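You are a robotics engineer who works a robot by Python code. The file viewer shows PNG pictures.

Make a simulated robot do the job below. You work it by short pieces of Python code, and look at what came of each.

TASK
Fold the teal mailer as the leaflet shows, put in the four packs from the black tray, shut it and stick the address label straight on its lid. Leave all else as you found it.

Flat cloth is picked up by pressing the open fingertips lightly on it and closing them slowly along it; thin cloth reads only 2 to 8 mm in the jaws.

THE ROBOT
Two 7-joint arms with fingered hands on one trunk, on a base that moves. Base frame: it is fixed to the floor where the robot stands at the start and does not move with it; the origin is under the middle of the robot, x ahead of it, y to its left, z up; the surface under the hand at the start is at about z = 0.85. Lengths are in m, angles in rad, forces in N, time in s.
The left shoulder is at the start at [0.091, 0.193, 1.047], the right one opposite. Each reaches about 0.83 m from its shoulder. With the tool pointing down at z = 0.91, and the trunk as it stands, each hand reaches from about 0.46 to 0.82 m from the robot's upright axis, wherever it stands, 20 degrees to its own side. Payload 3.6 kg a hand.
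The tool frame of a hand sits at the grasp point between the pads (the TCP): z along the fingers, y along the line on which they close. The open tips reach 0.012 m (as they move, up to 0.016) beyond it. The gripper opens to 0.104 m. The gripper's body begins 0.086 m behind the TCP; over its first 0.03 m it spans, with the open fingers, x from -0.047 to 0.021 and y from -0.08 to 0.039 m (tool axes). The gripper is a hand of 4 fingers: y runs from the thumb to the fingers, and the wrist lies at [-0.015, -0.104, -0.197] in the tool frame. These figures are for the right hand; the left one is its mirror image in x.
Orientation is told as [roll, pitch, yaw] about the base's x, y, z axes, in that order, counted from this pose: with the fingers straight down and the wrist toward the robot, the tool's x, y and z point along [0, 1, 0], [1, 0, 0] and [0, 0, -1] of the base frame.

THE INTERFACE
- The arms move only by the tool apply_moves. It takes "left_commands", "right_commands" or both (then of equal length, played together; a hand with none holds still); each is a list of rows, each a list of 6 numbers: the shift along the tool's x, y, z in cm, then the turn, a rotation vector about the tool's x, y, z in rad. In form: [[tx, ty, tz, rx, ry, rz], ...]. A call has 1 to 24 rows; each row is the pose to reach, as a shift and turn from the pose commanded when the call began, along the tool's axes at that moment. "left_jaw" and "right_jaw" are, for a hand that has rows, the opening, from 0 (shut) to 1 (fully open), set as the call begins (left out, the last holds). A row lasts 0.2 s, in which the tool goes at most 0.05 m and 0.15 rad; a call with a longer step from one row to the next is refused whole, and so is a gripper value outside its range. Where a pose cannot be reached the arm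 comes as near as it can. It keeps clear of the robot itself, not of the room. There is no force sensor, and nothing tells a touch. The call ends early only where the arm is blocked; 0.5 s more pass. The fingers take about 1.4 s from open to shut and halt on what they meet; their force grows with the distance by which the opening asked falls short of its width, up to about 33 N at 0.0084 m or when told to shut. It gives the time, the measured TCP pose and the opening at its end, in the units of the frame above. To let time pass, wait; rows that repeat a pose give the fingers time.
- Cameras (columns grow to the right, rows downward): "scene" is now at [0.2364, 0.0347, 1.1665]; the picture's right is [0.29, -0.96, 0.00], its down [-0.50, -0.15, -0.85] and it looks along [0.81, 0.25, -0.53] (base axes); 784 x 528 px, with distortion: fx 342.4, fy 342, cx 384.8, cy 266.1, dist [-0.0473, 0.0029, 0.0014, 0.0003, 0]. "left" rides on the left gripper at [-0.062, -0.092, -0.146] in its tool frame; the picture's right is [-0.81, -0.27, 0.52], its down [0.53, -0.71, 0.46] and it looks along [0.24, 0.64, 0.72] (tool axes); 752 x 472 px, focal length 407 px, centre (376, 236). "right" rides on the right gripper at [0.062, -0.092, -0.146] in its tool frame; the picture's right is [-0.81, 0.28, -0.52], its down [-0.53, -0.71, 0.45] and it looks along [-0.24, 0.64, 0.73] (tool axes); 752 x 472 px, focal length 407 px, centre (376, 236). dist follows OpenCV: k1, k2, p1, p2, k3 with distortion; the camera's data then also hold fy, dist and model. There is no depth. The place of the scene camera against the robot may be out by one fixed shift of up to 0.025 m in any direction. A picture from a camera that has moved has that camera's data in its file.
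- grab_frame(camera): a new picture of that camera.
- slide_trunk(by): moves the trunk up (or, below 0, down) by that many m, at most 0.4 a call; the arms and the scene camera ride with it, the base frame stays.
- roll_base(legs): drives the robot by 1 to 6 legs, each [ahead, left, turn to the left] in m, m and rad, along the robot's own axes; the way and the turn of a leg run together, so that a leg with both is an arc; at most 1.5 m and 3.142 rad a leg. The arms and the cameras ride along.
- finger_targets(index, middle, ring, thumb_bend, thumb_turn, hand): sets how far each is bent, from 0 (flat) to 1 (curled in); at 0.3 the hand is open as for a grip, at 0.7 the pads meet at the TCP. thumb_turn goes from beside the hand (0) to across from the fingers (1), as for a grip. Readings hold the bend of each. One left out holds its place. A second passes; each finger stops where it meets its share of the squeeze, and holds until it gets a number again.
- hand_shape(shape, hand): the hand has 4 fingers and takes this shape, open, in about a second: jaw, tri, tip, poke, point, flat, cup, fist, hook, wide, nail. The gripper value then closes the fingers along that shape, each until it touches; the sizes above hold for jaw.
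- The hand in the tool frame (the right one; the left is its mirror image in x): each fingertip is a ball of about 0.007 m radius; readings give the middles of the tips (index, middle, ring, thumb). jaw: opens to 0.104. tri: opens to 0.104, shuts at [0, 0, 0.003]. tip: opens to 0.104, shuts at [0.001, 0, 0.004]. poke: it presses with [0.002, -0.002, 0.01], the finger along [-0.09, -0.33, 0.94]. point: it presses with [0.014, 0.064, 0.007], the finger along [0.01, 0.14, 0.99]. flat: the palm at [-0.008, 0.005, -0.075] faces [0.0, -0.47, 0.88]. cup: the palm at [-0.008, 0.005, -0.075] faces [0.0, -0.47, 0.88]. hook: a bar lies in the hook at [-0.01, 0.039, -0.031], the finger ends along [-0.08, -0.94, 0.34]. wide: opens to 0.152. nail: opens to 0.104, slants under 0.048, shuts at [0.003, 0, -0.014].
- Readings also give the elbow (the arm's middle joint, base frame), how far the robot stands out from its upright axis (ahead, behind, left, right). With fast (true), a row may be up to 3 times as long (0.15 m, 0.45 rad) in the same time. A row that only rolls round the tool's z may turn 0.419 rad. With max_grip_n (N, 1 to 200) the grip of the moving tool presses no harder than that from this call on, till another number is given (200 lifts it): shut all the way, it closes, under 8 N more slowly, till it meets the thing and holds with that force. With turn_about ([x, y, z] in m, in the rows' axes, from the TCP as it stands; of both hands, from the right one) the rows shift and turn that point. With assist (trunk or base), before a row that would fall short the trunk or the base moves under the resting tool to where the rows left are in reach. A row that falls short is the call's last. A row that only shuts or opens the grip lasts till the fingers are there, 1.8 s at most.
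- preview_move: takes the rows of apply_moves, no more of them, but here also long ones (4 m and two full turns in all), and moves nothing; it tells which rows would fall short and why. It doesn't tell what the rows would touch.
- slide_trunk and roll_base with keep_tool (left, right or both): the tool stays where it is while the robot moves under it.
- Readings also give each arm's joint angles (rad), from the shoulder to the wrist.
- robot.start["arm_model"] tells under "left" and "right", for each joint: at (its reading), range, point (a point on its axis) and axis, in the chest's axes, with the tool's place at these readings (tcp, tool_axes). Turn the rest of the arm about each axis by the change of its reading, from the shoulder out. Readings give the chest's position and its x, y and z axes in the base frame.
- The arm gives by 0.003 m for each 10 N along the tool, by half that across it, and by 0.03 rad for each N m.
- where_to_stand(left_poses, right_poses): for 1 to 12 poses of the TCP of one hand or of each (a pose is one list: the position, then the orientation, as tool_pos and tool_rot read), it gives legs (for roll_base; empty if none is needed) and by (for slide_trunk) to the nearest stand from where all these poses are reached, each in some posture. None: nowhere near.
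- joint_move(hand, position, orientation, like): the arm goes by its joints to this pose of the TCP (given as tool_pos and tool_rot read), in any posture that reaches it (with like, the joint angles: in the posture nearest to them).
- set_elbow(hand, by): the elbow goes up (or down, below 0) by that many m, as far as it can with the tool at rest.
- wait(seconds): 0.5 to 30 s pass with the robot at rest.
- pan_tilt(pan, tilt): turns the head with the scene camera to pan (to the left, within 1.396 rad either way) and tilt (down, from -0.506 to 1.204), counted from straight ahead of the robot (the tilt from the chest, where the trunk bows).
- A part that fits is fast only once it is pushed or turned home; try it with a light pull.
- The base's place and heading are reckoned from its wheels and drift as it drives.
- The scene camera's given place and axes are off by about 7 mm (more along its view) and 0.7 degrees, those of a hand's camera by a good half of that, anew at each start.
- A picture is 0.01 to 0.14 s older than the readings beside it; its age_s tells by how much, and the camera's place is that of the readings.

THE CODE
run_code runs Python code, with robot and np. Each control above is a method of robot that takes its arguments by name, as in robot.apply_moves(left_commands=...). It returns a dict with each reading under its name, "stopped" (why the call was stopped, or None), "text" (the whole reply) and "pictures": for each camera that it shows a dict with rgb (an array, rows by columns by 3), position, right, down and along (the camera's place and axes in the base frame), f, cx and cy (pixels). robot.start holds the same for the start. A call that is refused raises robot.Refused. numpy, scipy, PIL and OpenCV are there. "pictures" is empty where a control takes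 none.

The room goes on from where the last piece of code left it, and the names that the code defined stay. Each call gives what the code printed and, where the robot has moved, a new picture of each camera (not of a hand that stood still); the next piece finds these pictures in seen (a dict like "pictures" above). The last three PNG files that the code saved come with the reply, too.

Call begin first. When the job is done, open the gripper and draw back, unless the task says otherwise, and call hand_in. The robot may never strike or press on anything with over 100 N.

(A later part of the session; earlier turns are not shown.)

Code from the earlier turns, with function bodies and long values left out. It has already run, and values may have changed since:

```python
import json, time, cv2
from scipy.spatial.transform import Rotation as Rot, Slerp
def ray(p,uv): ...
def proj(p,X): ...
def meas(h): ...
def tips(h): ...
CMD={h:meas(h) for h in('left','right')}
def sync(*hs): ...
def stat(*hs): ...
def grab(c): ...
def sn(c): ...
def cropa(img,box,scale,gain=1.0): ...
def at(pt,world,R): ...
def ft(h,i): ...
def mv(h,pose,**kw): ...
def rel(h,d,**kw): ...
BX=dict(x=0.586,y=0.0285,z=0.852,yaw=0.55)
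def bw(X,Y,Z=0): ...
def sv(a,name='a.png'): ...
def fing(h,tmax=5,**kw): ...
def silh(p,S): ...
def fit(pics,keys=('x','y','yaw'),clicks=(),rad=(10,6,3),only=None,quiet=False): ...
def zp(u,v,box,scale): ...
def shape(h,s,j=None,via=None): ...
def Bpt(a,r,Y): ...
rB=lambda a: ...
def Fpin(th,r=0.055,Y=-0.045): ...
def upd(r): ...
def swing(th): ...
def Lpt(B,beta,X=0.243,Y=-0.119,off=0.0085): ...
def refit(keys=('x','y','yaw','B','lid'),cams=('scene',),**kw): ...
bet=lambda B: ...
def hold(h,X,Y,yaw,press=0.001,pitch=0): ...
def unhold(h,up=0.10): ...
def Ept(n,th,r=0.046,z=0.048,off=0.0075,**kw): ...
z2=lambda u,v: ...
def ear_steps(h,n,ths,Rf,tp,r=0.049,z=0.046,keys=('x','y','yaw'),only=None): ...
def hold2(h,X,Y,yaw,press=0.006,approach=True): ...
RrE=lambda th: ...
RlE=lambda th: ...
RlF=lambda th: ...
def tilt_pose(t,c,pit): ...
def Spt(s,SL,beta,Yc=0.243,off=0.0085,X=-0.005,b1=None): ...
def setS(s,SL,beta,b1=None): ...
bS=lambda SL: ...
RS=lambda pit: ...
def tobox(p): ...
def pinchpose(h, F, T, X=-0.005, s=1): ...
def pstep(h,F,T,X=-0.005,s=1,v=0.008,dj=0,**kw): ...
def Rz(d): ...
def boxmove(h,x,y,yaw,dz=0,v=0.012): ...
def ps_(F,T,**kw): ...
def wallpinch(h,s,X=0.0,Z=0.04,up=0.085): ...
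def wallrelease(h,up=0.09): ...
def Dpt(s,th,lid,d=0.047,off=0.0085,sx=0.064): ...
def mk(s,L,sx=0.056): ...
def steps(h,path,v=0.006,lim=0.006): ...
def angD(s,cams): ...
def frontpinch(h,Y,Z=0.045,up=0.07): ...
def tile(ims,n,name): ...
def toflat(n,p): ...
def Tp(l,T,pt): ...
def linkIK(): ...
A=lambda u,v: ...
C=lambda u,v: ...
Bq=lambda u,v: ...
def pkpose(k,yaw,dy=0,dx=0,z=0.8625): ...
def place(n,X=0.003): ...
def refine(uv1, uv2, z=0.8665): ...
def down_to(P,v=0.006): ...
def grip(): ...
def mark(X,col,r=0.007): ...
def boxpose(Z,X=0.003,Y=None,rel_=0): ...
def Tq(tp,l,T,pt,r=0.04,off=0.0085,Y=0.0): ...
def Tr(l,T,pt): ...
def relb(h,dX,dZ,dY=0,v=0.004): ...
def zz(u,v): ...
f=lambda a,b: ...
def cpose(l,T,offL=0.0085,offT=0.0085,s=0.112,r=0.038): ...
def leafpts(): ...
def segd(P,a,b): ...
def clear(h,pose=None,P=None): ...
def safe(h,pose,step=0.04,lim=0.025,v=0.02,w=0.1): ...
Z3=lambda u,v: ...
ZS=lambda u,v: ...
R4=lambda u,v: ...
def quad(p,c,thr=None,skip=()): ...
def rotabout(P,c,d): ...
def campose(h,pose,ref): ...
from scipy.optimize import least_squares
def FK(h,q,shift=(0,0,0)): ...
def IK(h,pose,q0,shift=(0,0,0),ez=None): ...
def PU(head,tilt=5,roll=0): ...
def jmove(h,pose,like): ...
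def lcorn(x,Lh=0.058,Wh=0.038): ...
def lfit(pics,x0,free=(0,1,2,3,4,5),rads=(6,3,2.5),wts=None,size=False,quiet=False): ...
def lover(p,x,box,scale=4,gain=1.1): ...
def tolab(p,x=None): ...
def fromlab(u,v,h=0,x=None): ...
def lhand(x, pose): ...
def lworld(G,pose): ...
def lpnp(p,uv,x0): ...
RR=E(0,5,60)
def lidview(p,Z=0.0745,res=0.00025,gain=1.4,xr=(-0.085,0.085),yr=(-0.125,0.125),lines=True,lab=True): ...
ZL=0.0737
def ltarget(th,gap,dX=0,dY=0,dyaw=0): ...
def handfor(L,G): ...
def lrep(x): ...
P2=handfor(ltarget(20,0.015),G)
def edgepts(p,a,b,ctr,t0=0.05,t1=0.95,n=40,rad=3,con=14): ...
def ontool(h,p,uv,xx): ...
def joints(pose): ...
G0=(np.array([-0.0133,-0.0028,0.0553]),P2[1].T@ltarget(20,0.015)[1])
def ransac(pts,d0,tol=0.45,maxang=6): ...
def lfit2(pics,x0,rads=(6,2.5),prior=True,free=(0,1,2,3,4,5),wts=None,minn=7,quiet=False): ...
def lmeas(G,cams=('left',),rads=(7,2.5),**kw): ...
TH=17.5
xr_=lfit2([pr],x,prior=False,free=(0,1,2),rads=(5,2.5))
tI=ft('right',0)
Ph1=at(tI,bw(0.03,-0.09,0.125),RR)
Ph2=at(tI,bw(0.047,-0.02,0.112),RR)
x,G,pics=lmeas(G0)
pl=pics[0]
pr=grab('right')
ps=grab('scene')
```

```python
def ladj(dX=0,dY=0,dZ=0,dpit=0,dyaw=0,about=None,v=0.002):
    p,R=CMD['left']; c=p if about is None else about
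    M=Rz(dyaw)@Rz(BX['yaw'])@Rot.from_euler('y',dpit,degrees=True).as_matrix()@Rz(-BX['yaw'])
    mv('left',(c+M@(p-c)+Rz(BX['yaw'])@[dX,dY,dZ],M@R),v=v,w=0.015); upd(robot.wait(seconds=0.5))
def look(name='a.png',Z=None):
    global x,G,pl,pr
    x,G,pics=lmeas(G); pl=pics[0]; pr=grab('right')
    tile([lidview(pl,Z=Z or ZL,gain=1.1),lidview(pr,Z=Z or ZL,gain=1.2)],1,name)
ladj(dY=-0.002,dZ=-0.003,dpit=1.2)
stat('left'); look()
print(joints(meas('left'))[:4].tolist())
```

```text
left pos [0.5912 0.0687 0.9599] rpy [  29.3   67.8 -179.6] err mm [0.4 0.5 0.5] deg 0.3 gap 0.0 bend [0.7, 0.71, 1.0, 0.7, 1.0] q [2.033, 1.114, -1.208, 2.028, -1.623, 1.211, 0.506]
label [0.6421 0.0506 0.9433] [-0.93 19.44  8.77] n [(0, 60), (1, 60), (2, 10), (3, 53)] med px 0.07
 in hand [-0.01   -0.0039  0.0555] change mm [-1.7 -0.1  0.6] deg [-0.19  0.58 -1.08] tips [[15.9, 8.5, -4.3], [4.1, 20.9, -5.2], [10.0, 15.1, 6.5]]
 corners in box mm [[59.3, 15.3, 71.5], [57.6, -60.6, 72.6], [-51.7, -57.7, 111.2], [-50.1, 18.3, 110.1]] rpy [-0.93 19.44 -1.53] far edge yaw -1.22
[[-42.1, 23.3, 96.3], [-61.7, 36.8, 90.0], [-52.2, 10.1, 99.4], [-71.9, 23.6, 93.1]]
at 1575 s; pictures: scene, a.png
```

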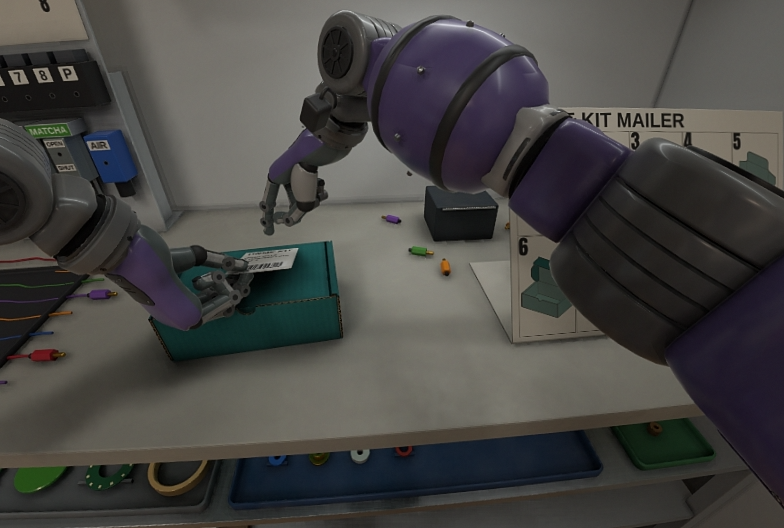

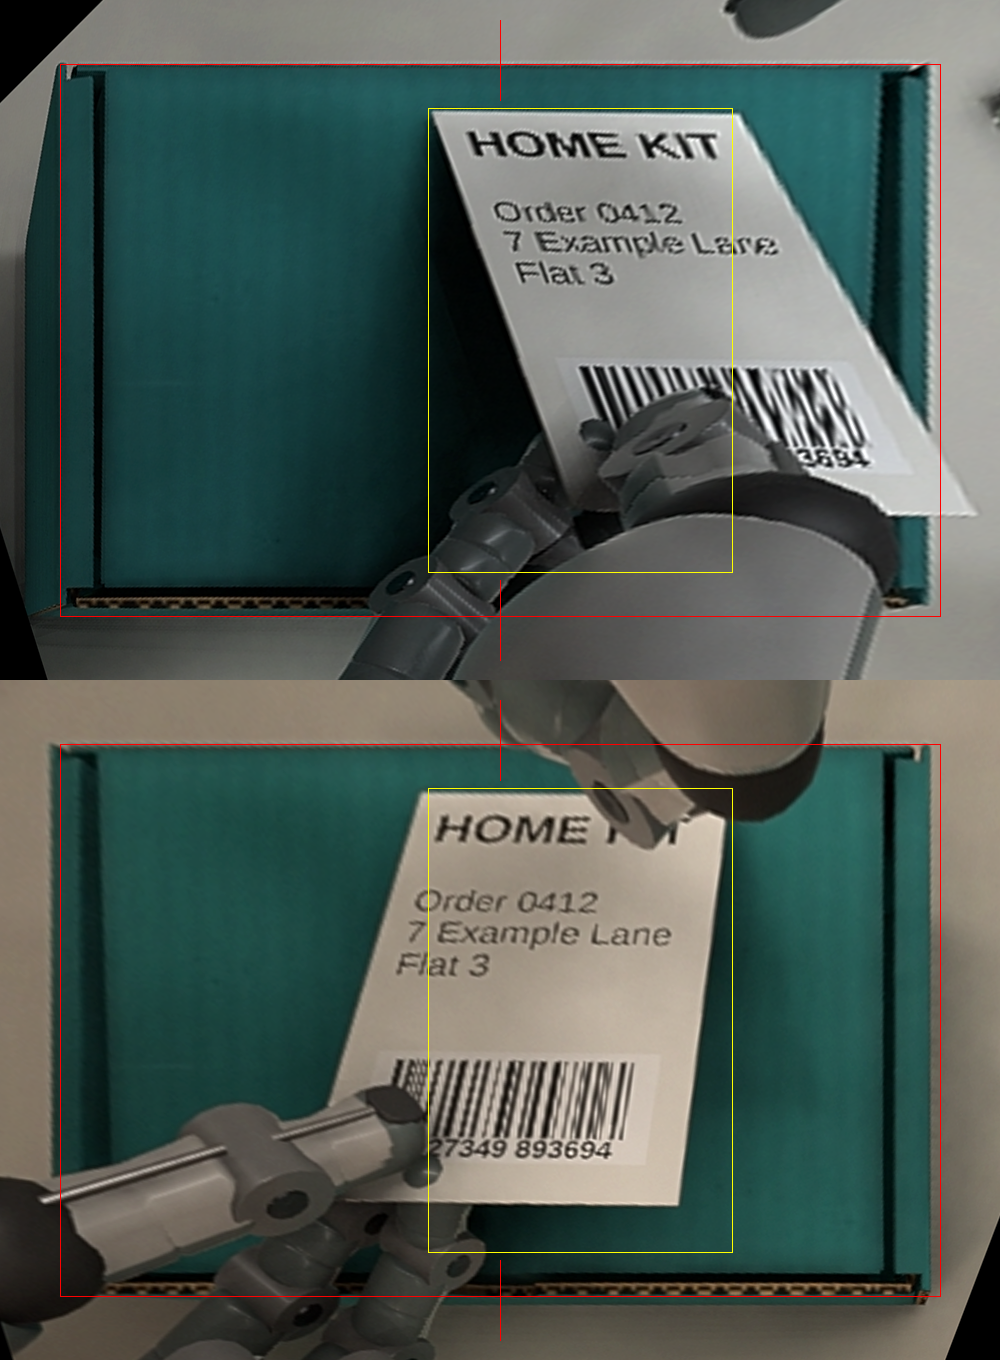

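```python
ctr=x[:3].copy()
ladj(dZ=0.002)
ladj(dX=0.0015,dY=0.001,dyaw=0.9,about=ctr)
ladj(dZ=-0.003,dpit=0.6)
stat('left'); look()
print(joints(meas('left'))[:4].tolist())
```

```text
left pos [0.5921 0.07   0.9596] rpy [  29.3   67.  -178.4] err mm [0.3 1.3 1.2] deg 0.1 gap 0.0 bend [0.7, 0.71, 1.0, 0.7, 1.0] q [2.035, 1.107, -1.208, 2.023, -1.63, 1.223, 0.532]
label [0.6426 0.0545 0.9435] [-0.71 18.86 11.08] n [(0, 60), (1, 60), (2, 11), (3, 53)] med px 0.07
 in hand [-0.0109 -0.0048  0.0539] change mm [-0.9 -0.9 -1.5] deg [-0.25 -1.39  0.99] tips [[16.9, 9.4, -4.2], [7.1, 20.9, -5.3], [11.5, 15.3, 5.9]]
 corners in box mm [[59.2, 21.3, 72.3], [60.5, -54.7, 73.2], [-49.2, -56.2, 110.7], [-50.6, 19.8, 109.8]] rpy [-0.71 18.86  0.78] far edge yaw 1.01
[[-41.5, 24.5, 96.0], [-61.5, 37.6, 90.0], [-51.3, 11.0, 99.2], [-71.3, 24.1, 93.2]]
at 1578 s; pictures: scene, a.png
```

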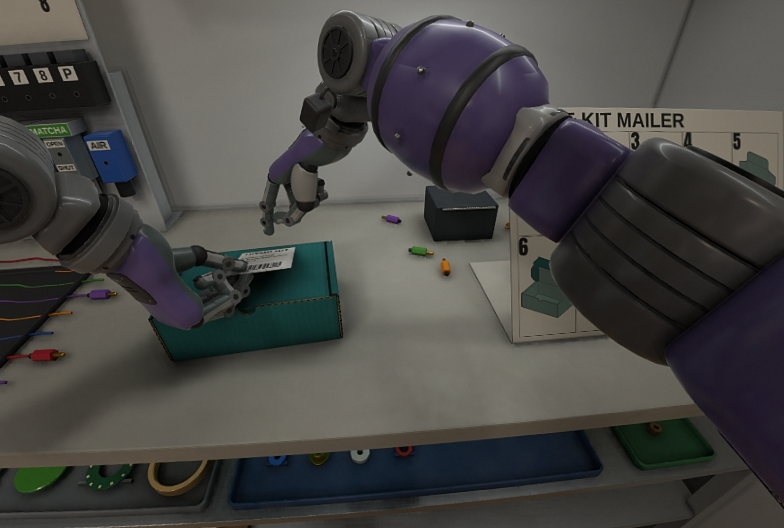

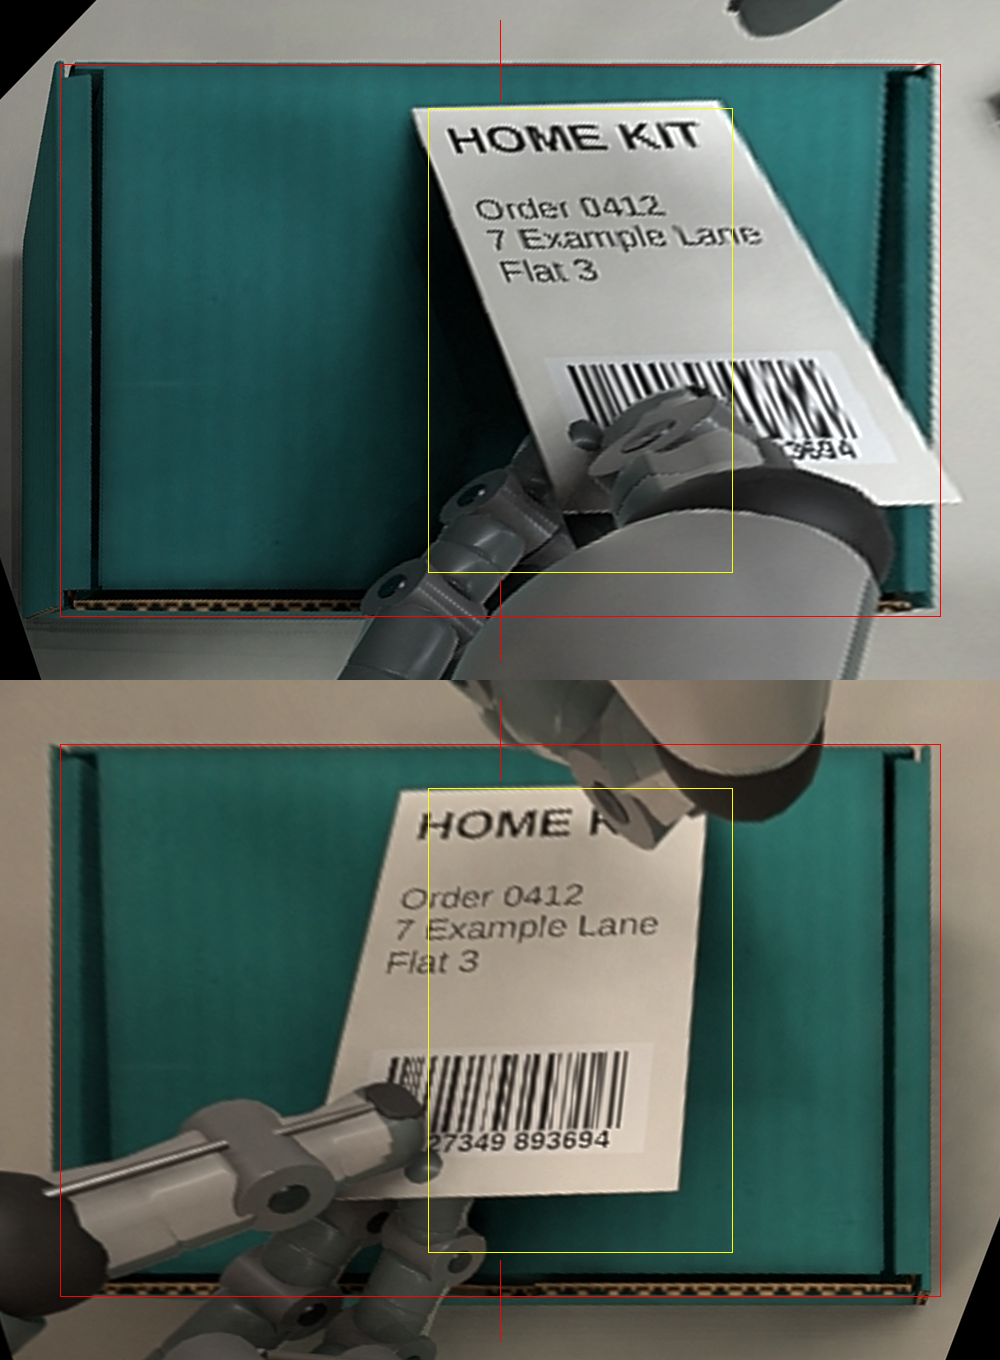

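```python
ctr=x[:3].copy()
ladj(dY=-0.0015,dyaw=-0.6,about=ctr)
ladj(dZ=-0.0015,dpit=0.8)
stat('left'); look()
print(joints(meas('left'))[:4].tolist())
```

```text
left pos [0.5935 0.0684 0.9581] rpy [  30.5   66.1 -178.1] err mm [1.2 0.7 1.2] deg 0.3 gap 0.0 bend [0.7, 0.7, 1.0, 0.7, 1.0] q [2.033, 1.1, -1.204, 2.002, -1.602, 1.227, 0.508]
label [0.6445 0.0522 0.9438] [-1.51 17.89 10.95] n [(0, 60), (1, 60), (2, 11), (3, 52)] med px 0.07
 in hand [-0.0109 -0.0073  0.0539] change mm [ 0.  -2.5 -0.1] deg [-0.71 -1.9   0.67] tips [[16.3, 7.7, -5.9], [7.0, 20.0, -6.0], [11.8, 14.7, 5.2]]
 corners in box mm [[60.8, 18.5, 73.0], [62.3, -57.4, 74.9], [-48.1, -58.7, 110.5], [-49.5, 17.3, 108.6]] rpy [-1.51 17.89  0.65] far edge yaw 1.11
[[-40.4, 22.6, 94.4], [-60.3, 35.9, 88.6], [-50.3, 9.3, 97.9], [-70.2, 22.6, 92.1]]
at 1580 s; pictures: scene, a.png
```

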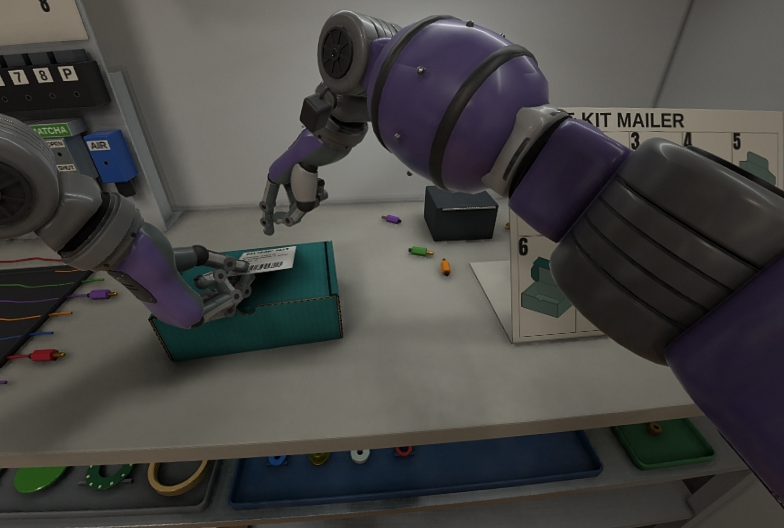

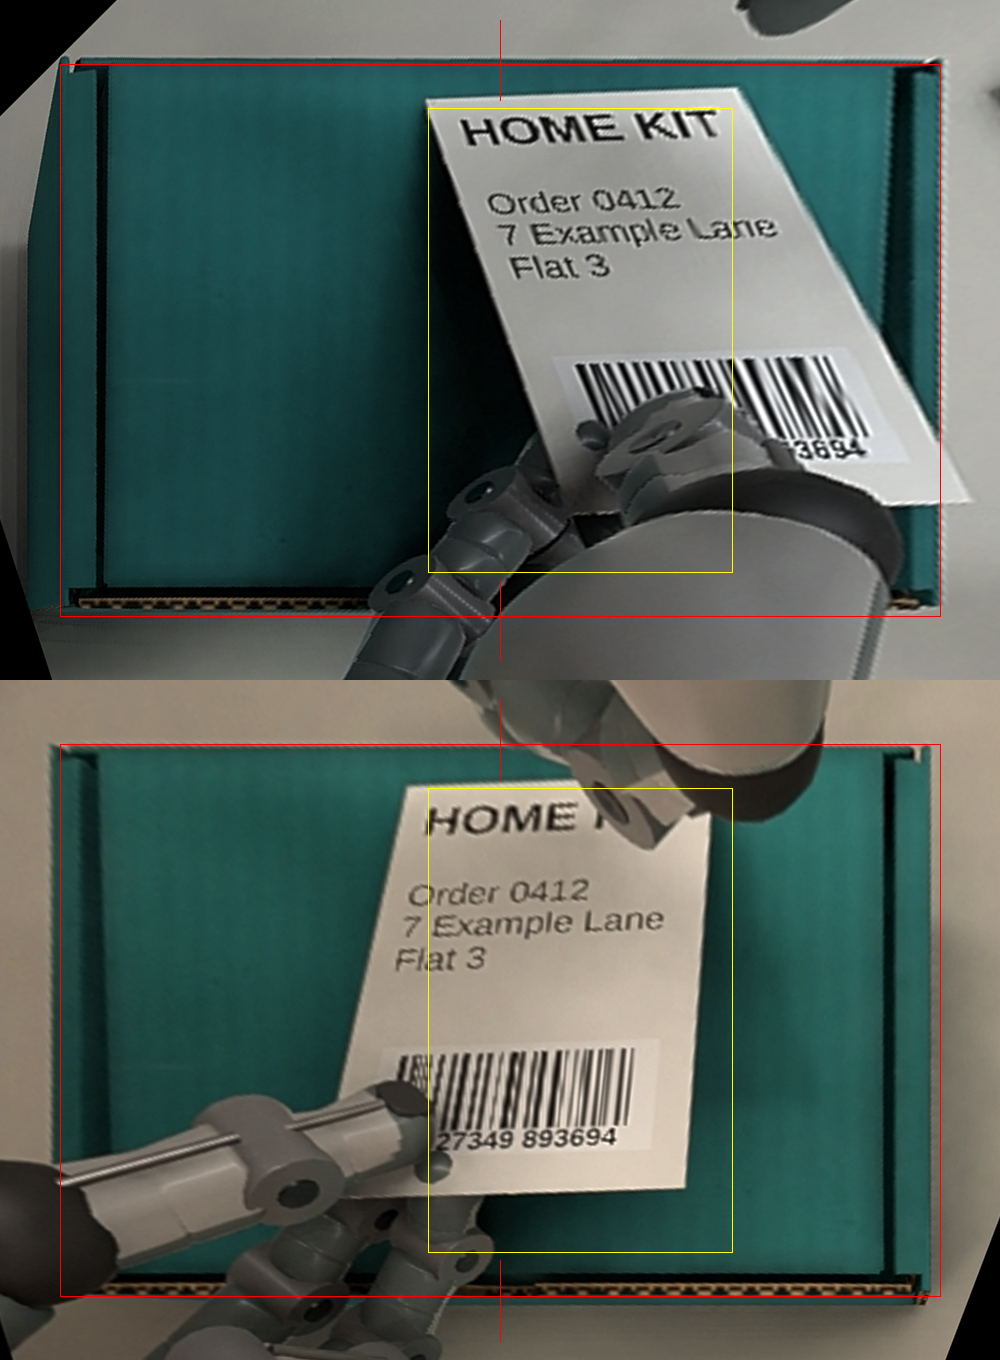

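```python
def ladj2(dX=0,dY=0,dZ=0,rpy=(0,0,0),about=None,v=0.002):
    p,R=CMD['left']; c=p if about is None else about
    M=Rz(BX['yaw'])@Rot.from_euler('xyz',rpy,degrees=True).as_matrix()@Rz(-BX['yaw'])
    mv('left',(c+M@(p-c)+Rz(BX['yaw'])@[dX,dY,dZ],M@R),v=v,w=0.015); upd(robot.wait(seconds=0.5))
ladj2(dX=-0.001,rpy=(1.5,0,-0.6),about=fromlab(0.058,0.015,0,x))
stat('left'); look()
print(joints(meas('left'))[:4].tolist())
```

```text
left pos [0.5925 0.0685 0.9569] rpy [ 26.7  66.2 177.8] err mm [ 1.3  0.9 -0.1] deg 0.4 gap 0.0 bend [0.7, 0.71, 1.0, 0.7, 1.0] q [2.042, 1.091, -1.208, 2.005, -1.613, 1.251, 0.504]
label [0.6431 0.053  0.9407] [-0.6  18.02 10.63] n [(0, 60), (1, 60), (2, 12), (3, 53)] med px 0.07
 in hand [-0.0118 -0.0058  0.0537] change mm [-0.9  1.5 -0.1] deg [-0.58  0.53 -0.17] tips [[15.9, 8.7, -4.5], [6.7, 21.0, -4.8], [11.4, 15.8, 6.5]]
 corners in box mm [[60.0, 19.3, 70.4], [60.6, -56.7, 71.2], [-49.7, -57.3, 107.0], [-50.4, 18.7, 106.3]] rpy [-0.6  18.02  0.33] far edge yaw 0.51
[[-41.1, 23.2, 93.6], [-60.8, 36.9, 88.1], [-51.2, 9.9, 96.7], [-70.9, 23.6, 91.2]]
at 1581 s; pictures: scene, left, a.png
```

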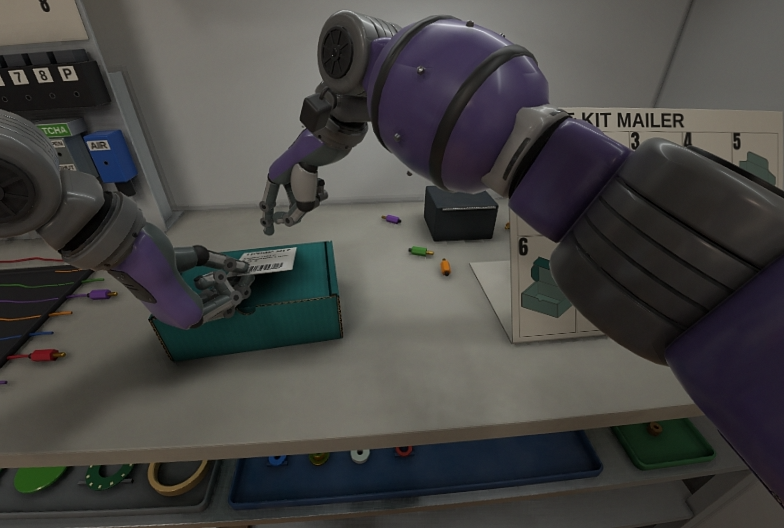

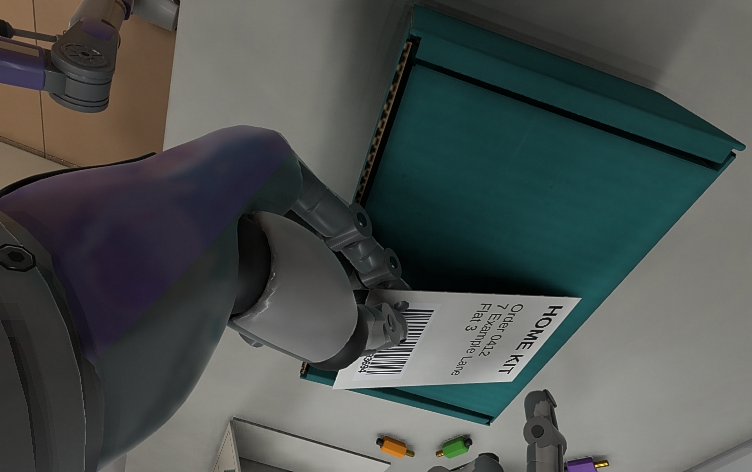

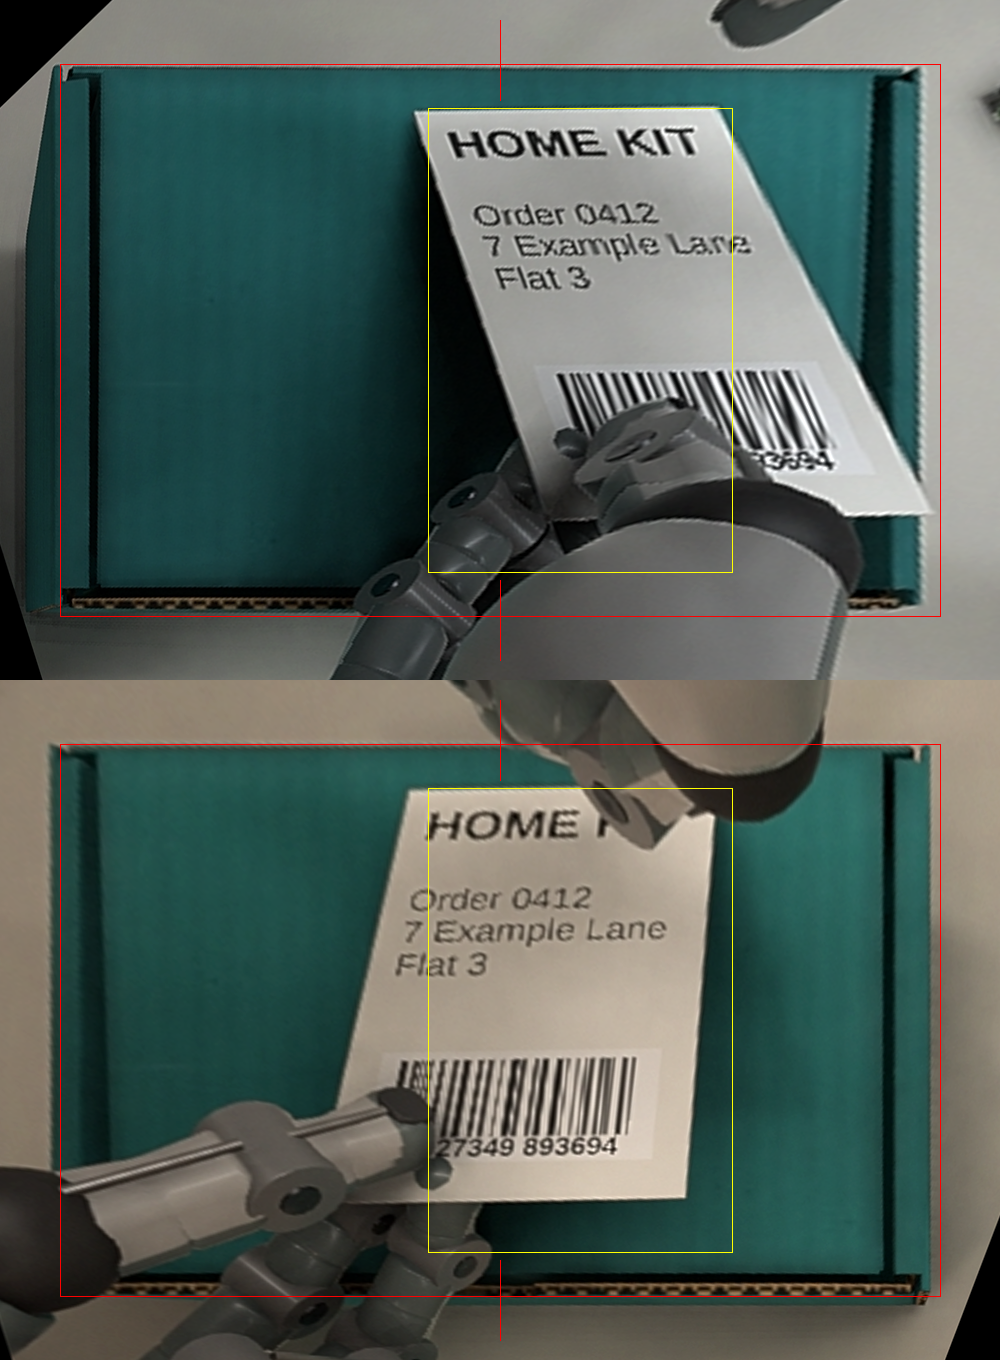

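```python
tI=ft('right',0)
mv('right',at(tI,bw(0.048,-0.016,0.091),RR),v=0.004)
upd(robot.wait(seconds=0.5))
stat('right'); print((tobox(tips('right'))*1000).round(1))
x,G,pics=lmeas(G); pl=pics[0]; ps=grab('scene')
im=lover(pl,x,(440,270,620,420),7,1.3)
t=tips('right')[0]; c=(proj(pl,t)[0]-[440,270]+0.5)*7; rr=0.007*407/((t-pl['position'])@pl['along'])*7
cv2.circle(im,(int(c[0]),int(c[1])),int(rr),(0,255,0),1,cv2.LINE_AA); sv(im,'a.png')
sv(cropa(ps['rgb'],(200,180,350,310),8,1.5),'b.png')
```

```text
right pos [0.6662 0.0015 0.9479] rpy [ 0.1  4.9 59.6] err mm [ 0.3 -0.3 -0.5] deg 0.4 gap 0.0 bend [0.29, 1.0, 1.0, 0.98, 0.87] q [2.3, -0.03, -1.452, 0.75, 1.721, -1.199, -0.276]
[[ 48.6 -16.5  90.7]
 [ 24.  -81.3 153.2]
 [ 34.5 -93.7 159.1]
 [ 26.3 -37.5 120.8]]
label [0.6432 0.0533 0.9406] [-0.61 17.93 10.83] n [(0, 48), (1, 60), (2, 12), (3, 54)] med px 0.07
 in hand [-0.0117 -0.0059  0.0538] change mm [ 0.1 -0.1  0. ] deg [-0.08 -0.18 -0.04] tips [[15.9, 8.7, -4.4], [6.6, 21.0, -4.7], [11.4, 15.7, 6.6]]
 corners in box mm [[60.0, 19.8, 70.4], [61.0, -56.2, 71.1], [-49.4, -57.2, 106.9], [-50.3, 18.8, 106.1]] rpy [-0.61 17.93  0.53] far edge yaw 0.72
at 1583 s; pictures: scene, right, a.png, b.png
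```

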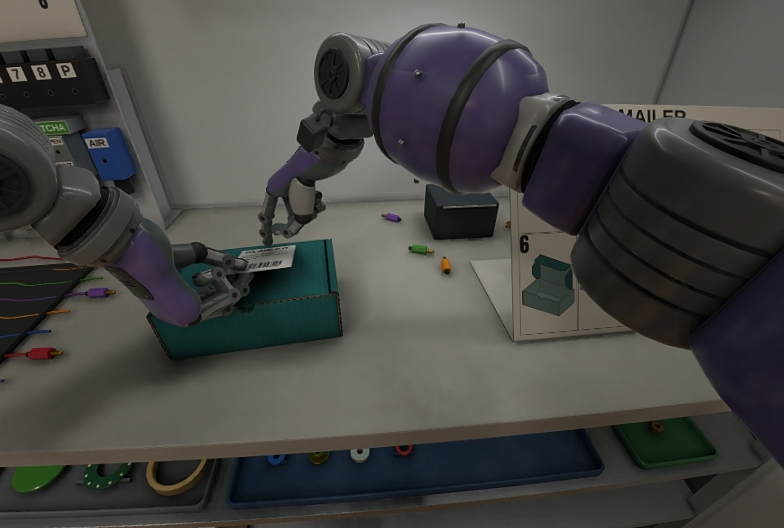

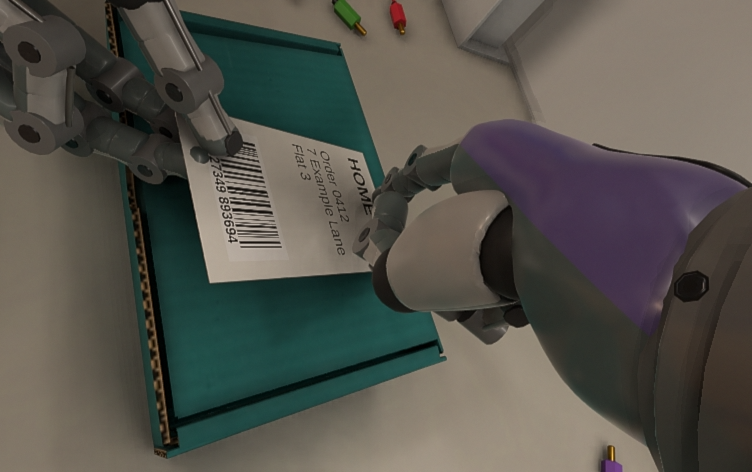

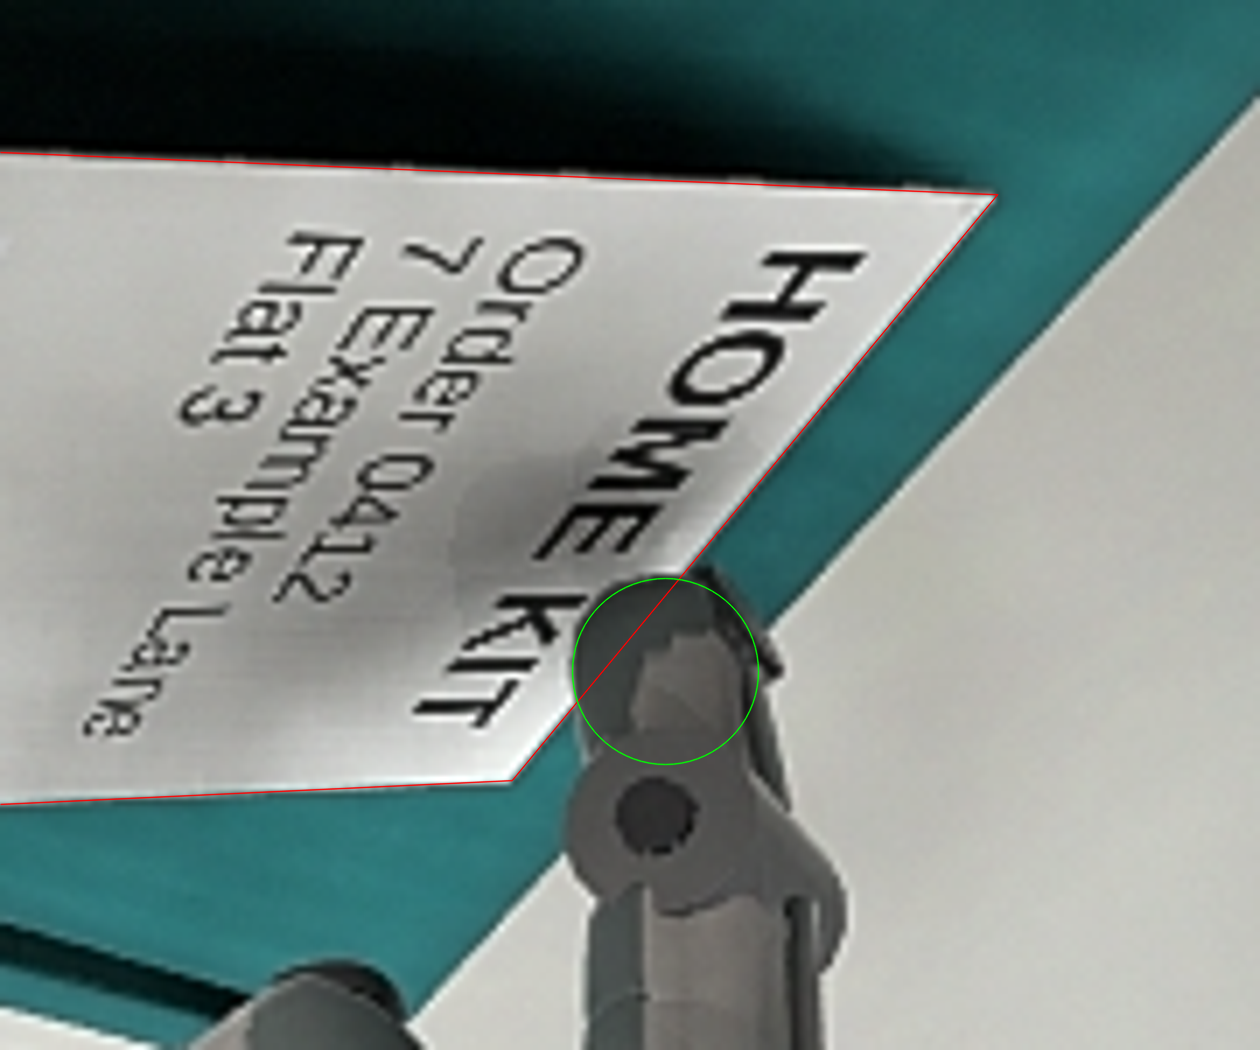

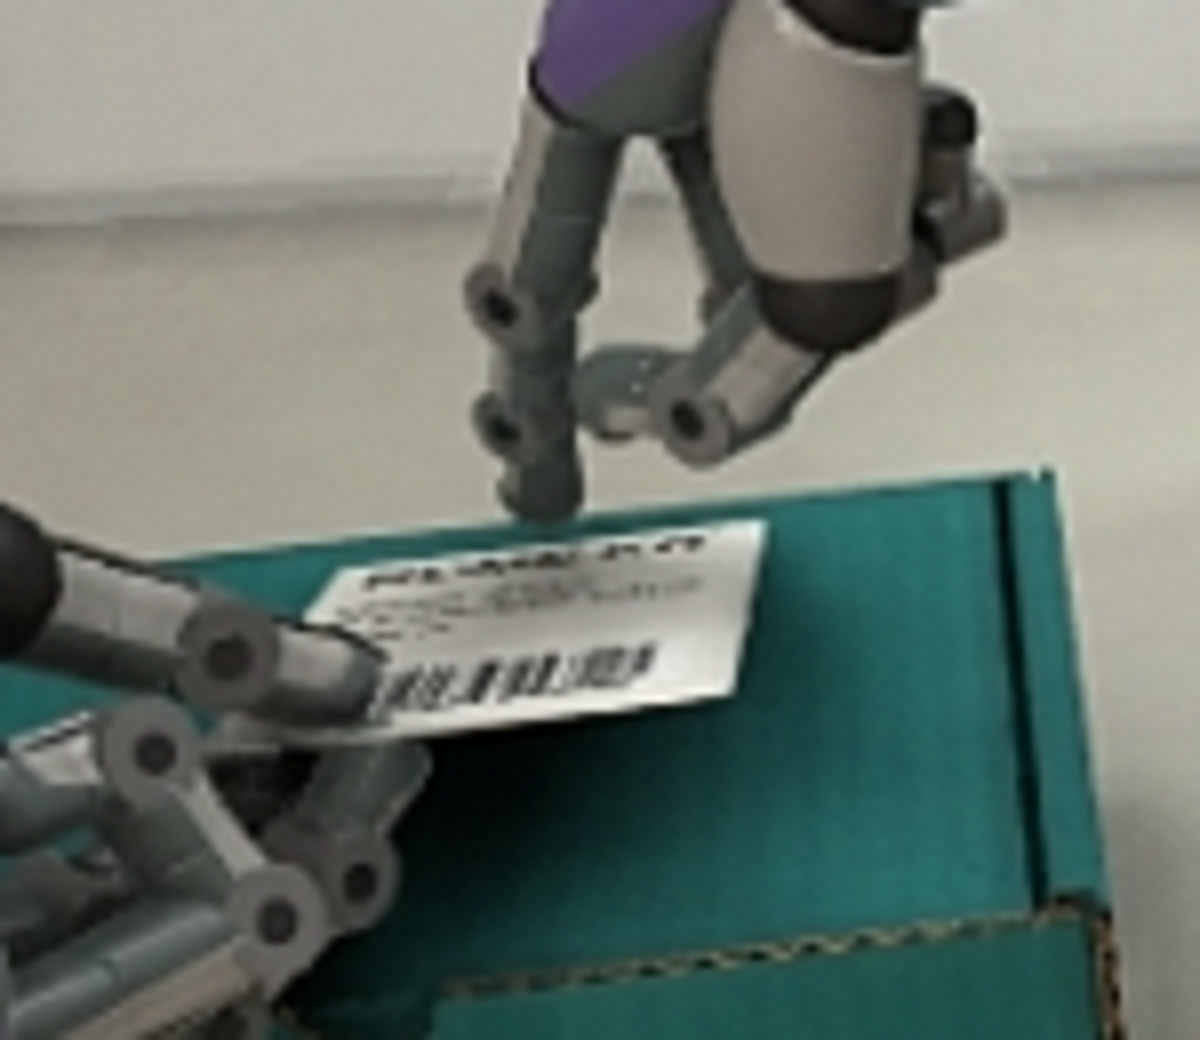

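```python
def track(img0,img1,c,half=9,srch=22):
    a=cv2.cvtColor(img0,cv2.COLOR_RGB2GRAY).astype(np.float32); b=cv2.cvtColor(img1,cv2.COLOR_RGB2GRAY).astype(np.float32)
    c=np.round(c).astype(int); T=a[c[1]-half:c[1]+half+1,c[0]-half:c[0]+half+1]; S=b[c[1]-half-srch:c[1]+half+srch+1,c[0]-half-srch:c[0]+half+srch+1]
    r=cv2.matchTemplate(S,T,cv2.TM_CCOEFF_NORMED); j,i=np.unravel_index(r.argmax(),r.shape)
    sp=lambda u,v,w:0.5*(u-w)/(u-2*v+w)
    di=sp(r[j,i-1],r[j,i],r[j,i+1]) if 0<i<r.shape[1]-1 else 0; dj=sp(r[j-1,i],r[j,i],r[j+1,i]) if 0<j<r.shape[0]-1 else 0
    return np.array([i+di-srch,j+dj-srch]),r.max()
ref=pl; cD=np.array([440+655/7-0.5,270+818/7-0.5]); t0=tips('right')[0]
ppm=(proj(ref,t0+[0,0,0.015-0.001])[0]-proj(ref,t0+[0,0,0.015])[0]); print('px per mm',ppm)
z0=CMD['right'][0][2]
for d in (0.003,0.002,0.0015,0.0015):
    rel('right',(0,0,-d),v=0.002); p=grab('left'); s,q=track(ref['rgb'],p['rgb'],cD,half=7)
    print('cmd %.1f'%((z0-CMD['right'][0][2])*1000),'seen %.1f'%(s@ppm/(ppm@ppm)),s.round(1),round(q,2),'lag',((meas('right')[0]-CMD['right'][0])*1000).round(1),ft('right',0))
x,G,pics=lmeas(G); pl=pics[0]; ps=grab('scene')
sv(lover(pl,x,(440,270,620,420),7,1.3),'a.png')
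sv(cropa(ps['rgb'],(200,180,350,310),8,1.5),'b.png')
```

```text
px per mm [-0.4925 -1.7917]
cmd 3.0 seen 2.9 [-1.3 -5.3] 0.89 lag [ 0.1 -0.4  0.2] [ 0.0146  0.0632 -0.0001]
cmd 5.0 seen 5.0 [-2.2 -9. ] 0.91 lag [ 1.6 -1.4 -0.9] [ 0.0146  0.0632 -0.0001]
cmd 6.5 seen 6.2 [ -2.8 -11.1] 0.87 lag [ 0.9  0.2 -1.2] [ 0.0146  0.0632 -0.0001]
cmd 8.0 seen 7.0 [ -2.8 -12.8] 0.89 lag [ 1.5 -0.6 -0.5] [ 0.0146  0.0632 -0.0001]
label [0.6431 0.0532 0.9406] [-0.58 17.88 10.95] n [(0, 38), (1, 60), (2, 12), (3, 54)] med px 0.07
 in hand [-0.0117 -0.0058  0.0539] change mm [-0.   0.1  0.1] deg [-0.   -0.05  0.11] tips [[15.8, 8.5, -4.2], [6.6, 20.9, -4.5], [11.4, 15.6, 6.8]]
 corners in box mm [[59.9, 19.8, 70.4], [61.0, -56.2, 71.1], [-49.4, -57.4, 106.7], [-50.5, 18.6, 106.0]] rpy [-0.58 17.88  0.65] far edge yaw 0.82
at 1586 s; pictures: scene, right, a.png, b.png
```

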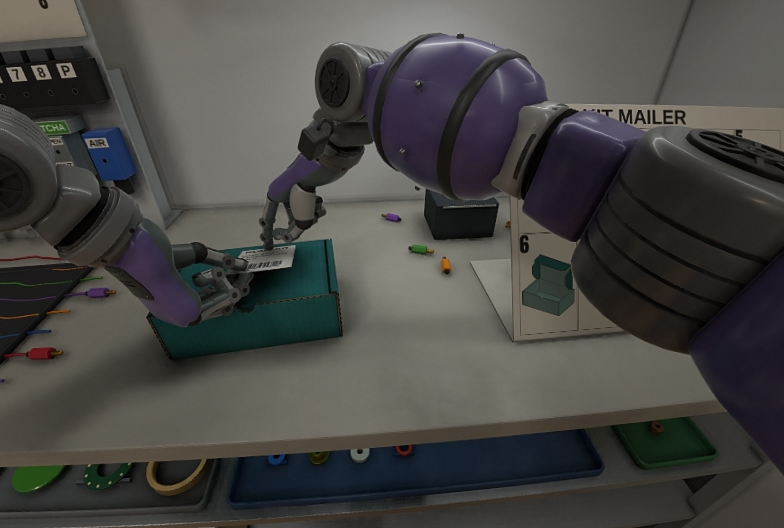

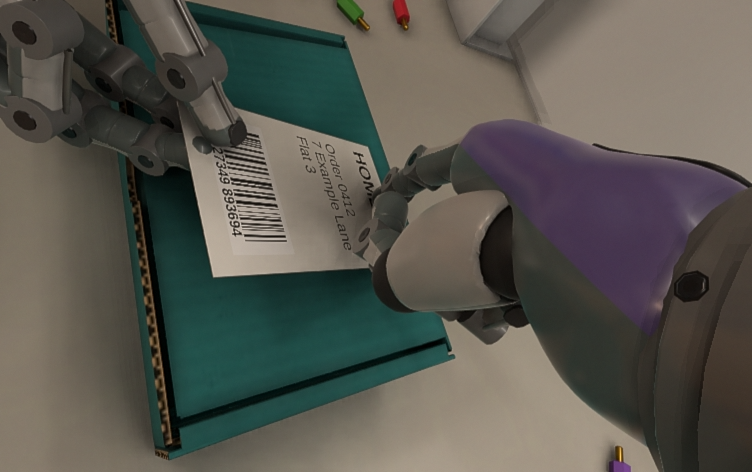

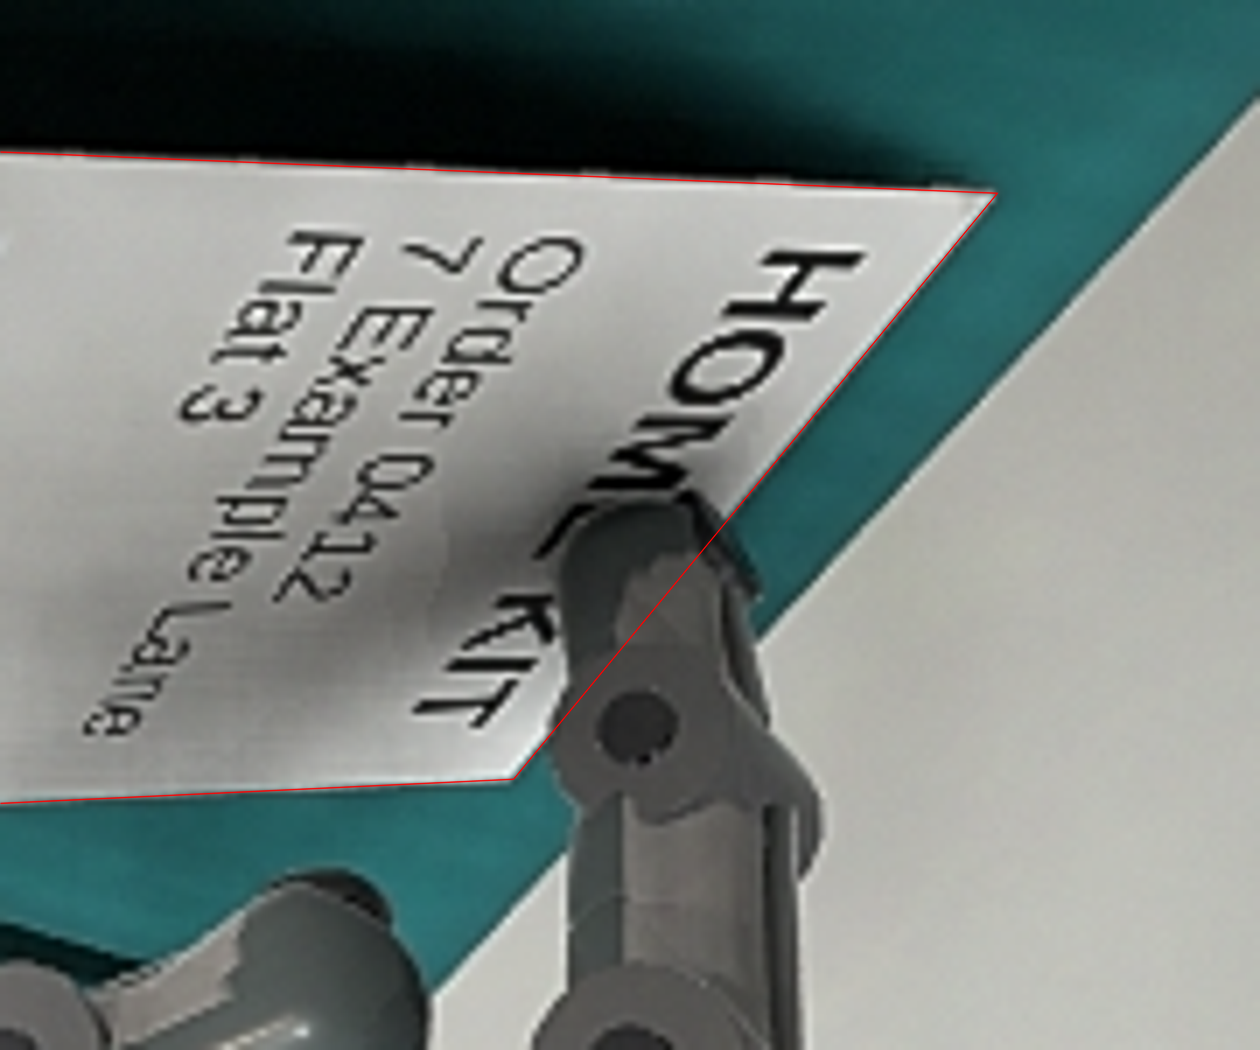

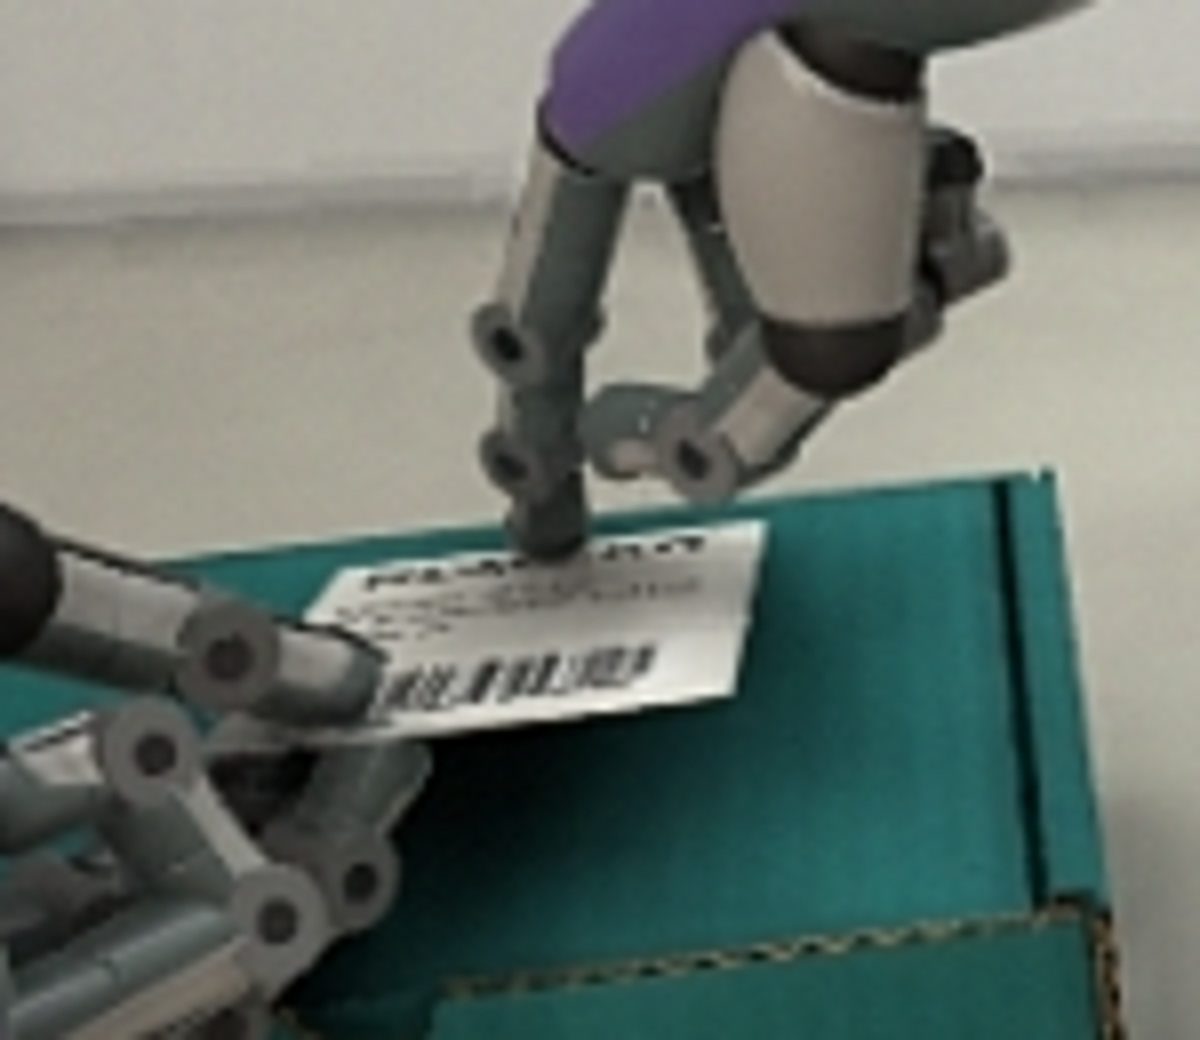

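```python
rel('right',(0,0,-0.0012),v=0.002); p=grab('left'); s,q=track(ref['rgb'],p['rgb'],cD,half=7)
print('cmd %.1f'%((z0-CMD['right'][0][2])*1000),'seen %.1f'%(s@ppm/(ppm@ppm)),s.round(1))
fing('left',thumb_bend=0.56)
x,G,pics=lmeas(G); pl=pics[0]; pr=grab('right'); ps=grab('scene')
tile([lidview(pl,Z=ZL,gain=1.1),lidview(pr,Z=ZL,gain=1.2)],1,'a.png')
sv(cropa(ps['rgb'],(170,180,350,330),7,1.5),'b.png')
```

```text
cmd 9.2 seen 7.6 [ -2.6 -13.8]
left [0.7, 0.7, 1.0, 0.58, 1.0] [[-0.0093, 0.0044, 0.0036], [0.0075, 0.005, 0.004], [0.0252, -0.0042, -0.0655], [0.0021, -0.0253, 0.0046]]
label [0.6429 0.0538 0.9419] [-0.54 18.89 10.89] n [(0, 38), (1, 35), (2, 21), (3, 60)] med px 0.07
 in hand [-0.0122 -0.007   0.053 ] change mm [-0.5 -1.2 -0.9] deg [0.03 1.   0.18] tips [[17.1, 8.4, -5.3], [6.8, 21.7, -6.4], [13.0, 20.9, 23.7]]
 corners in box mm [[59.5, 20.4, 70.8], [60.5, -55.6, 71.5], [-49.3, -56.8, 109.0], [-50.3, 19.2, 108.3]] rpy [-0.54 18.89  0.59] far edge yaw 0.77
at 1588 s; pictures: scene, left, a.png, b.png
```

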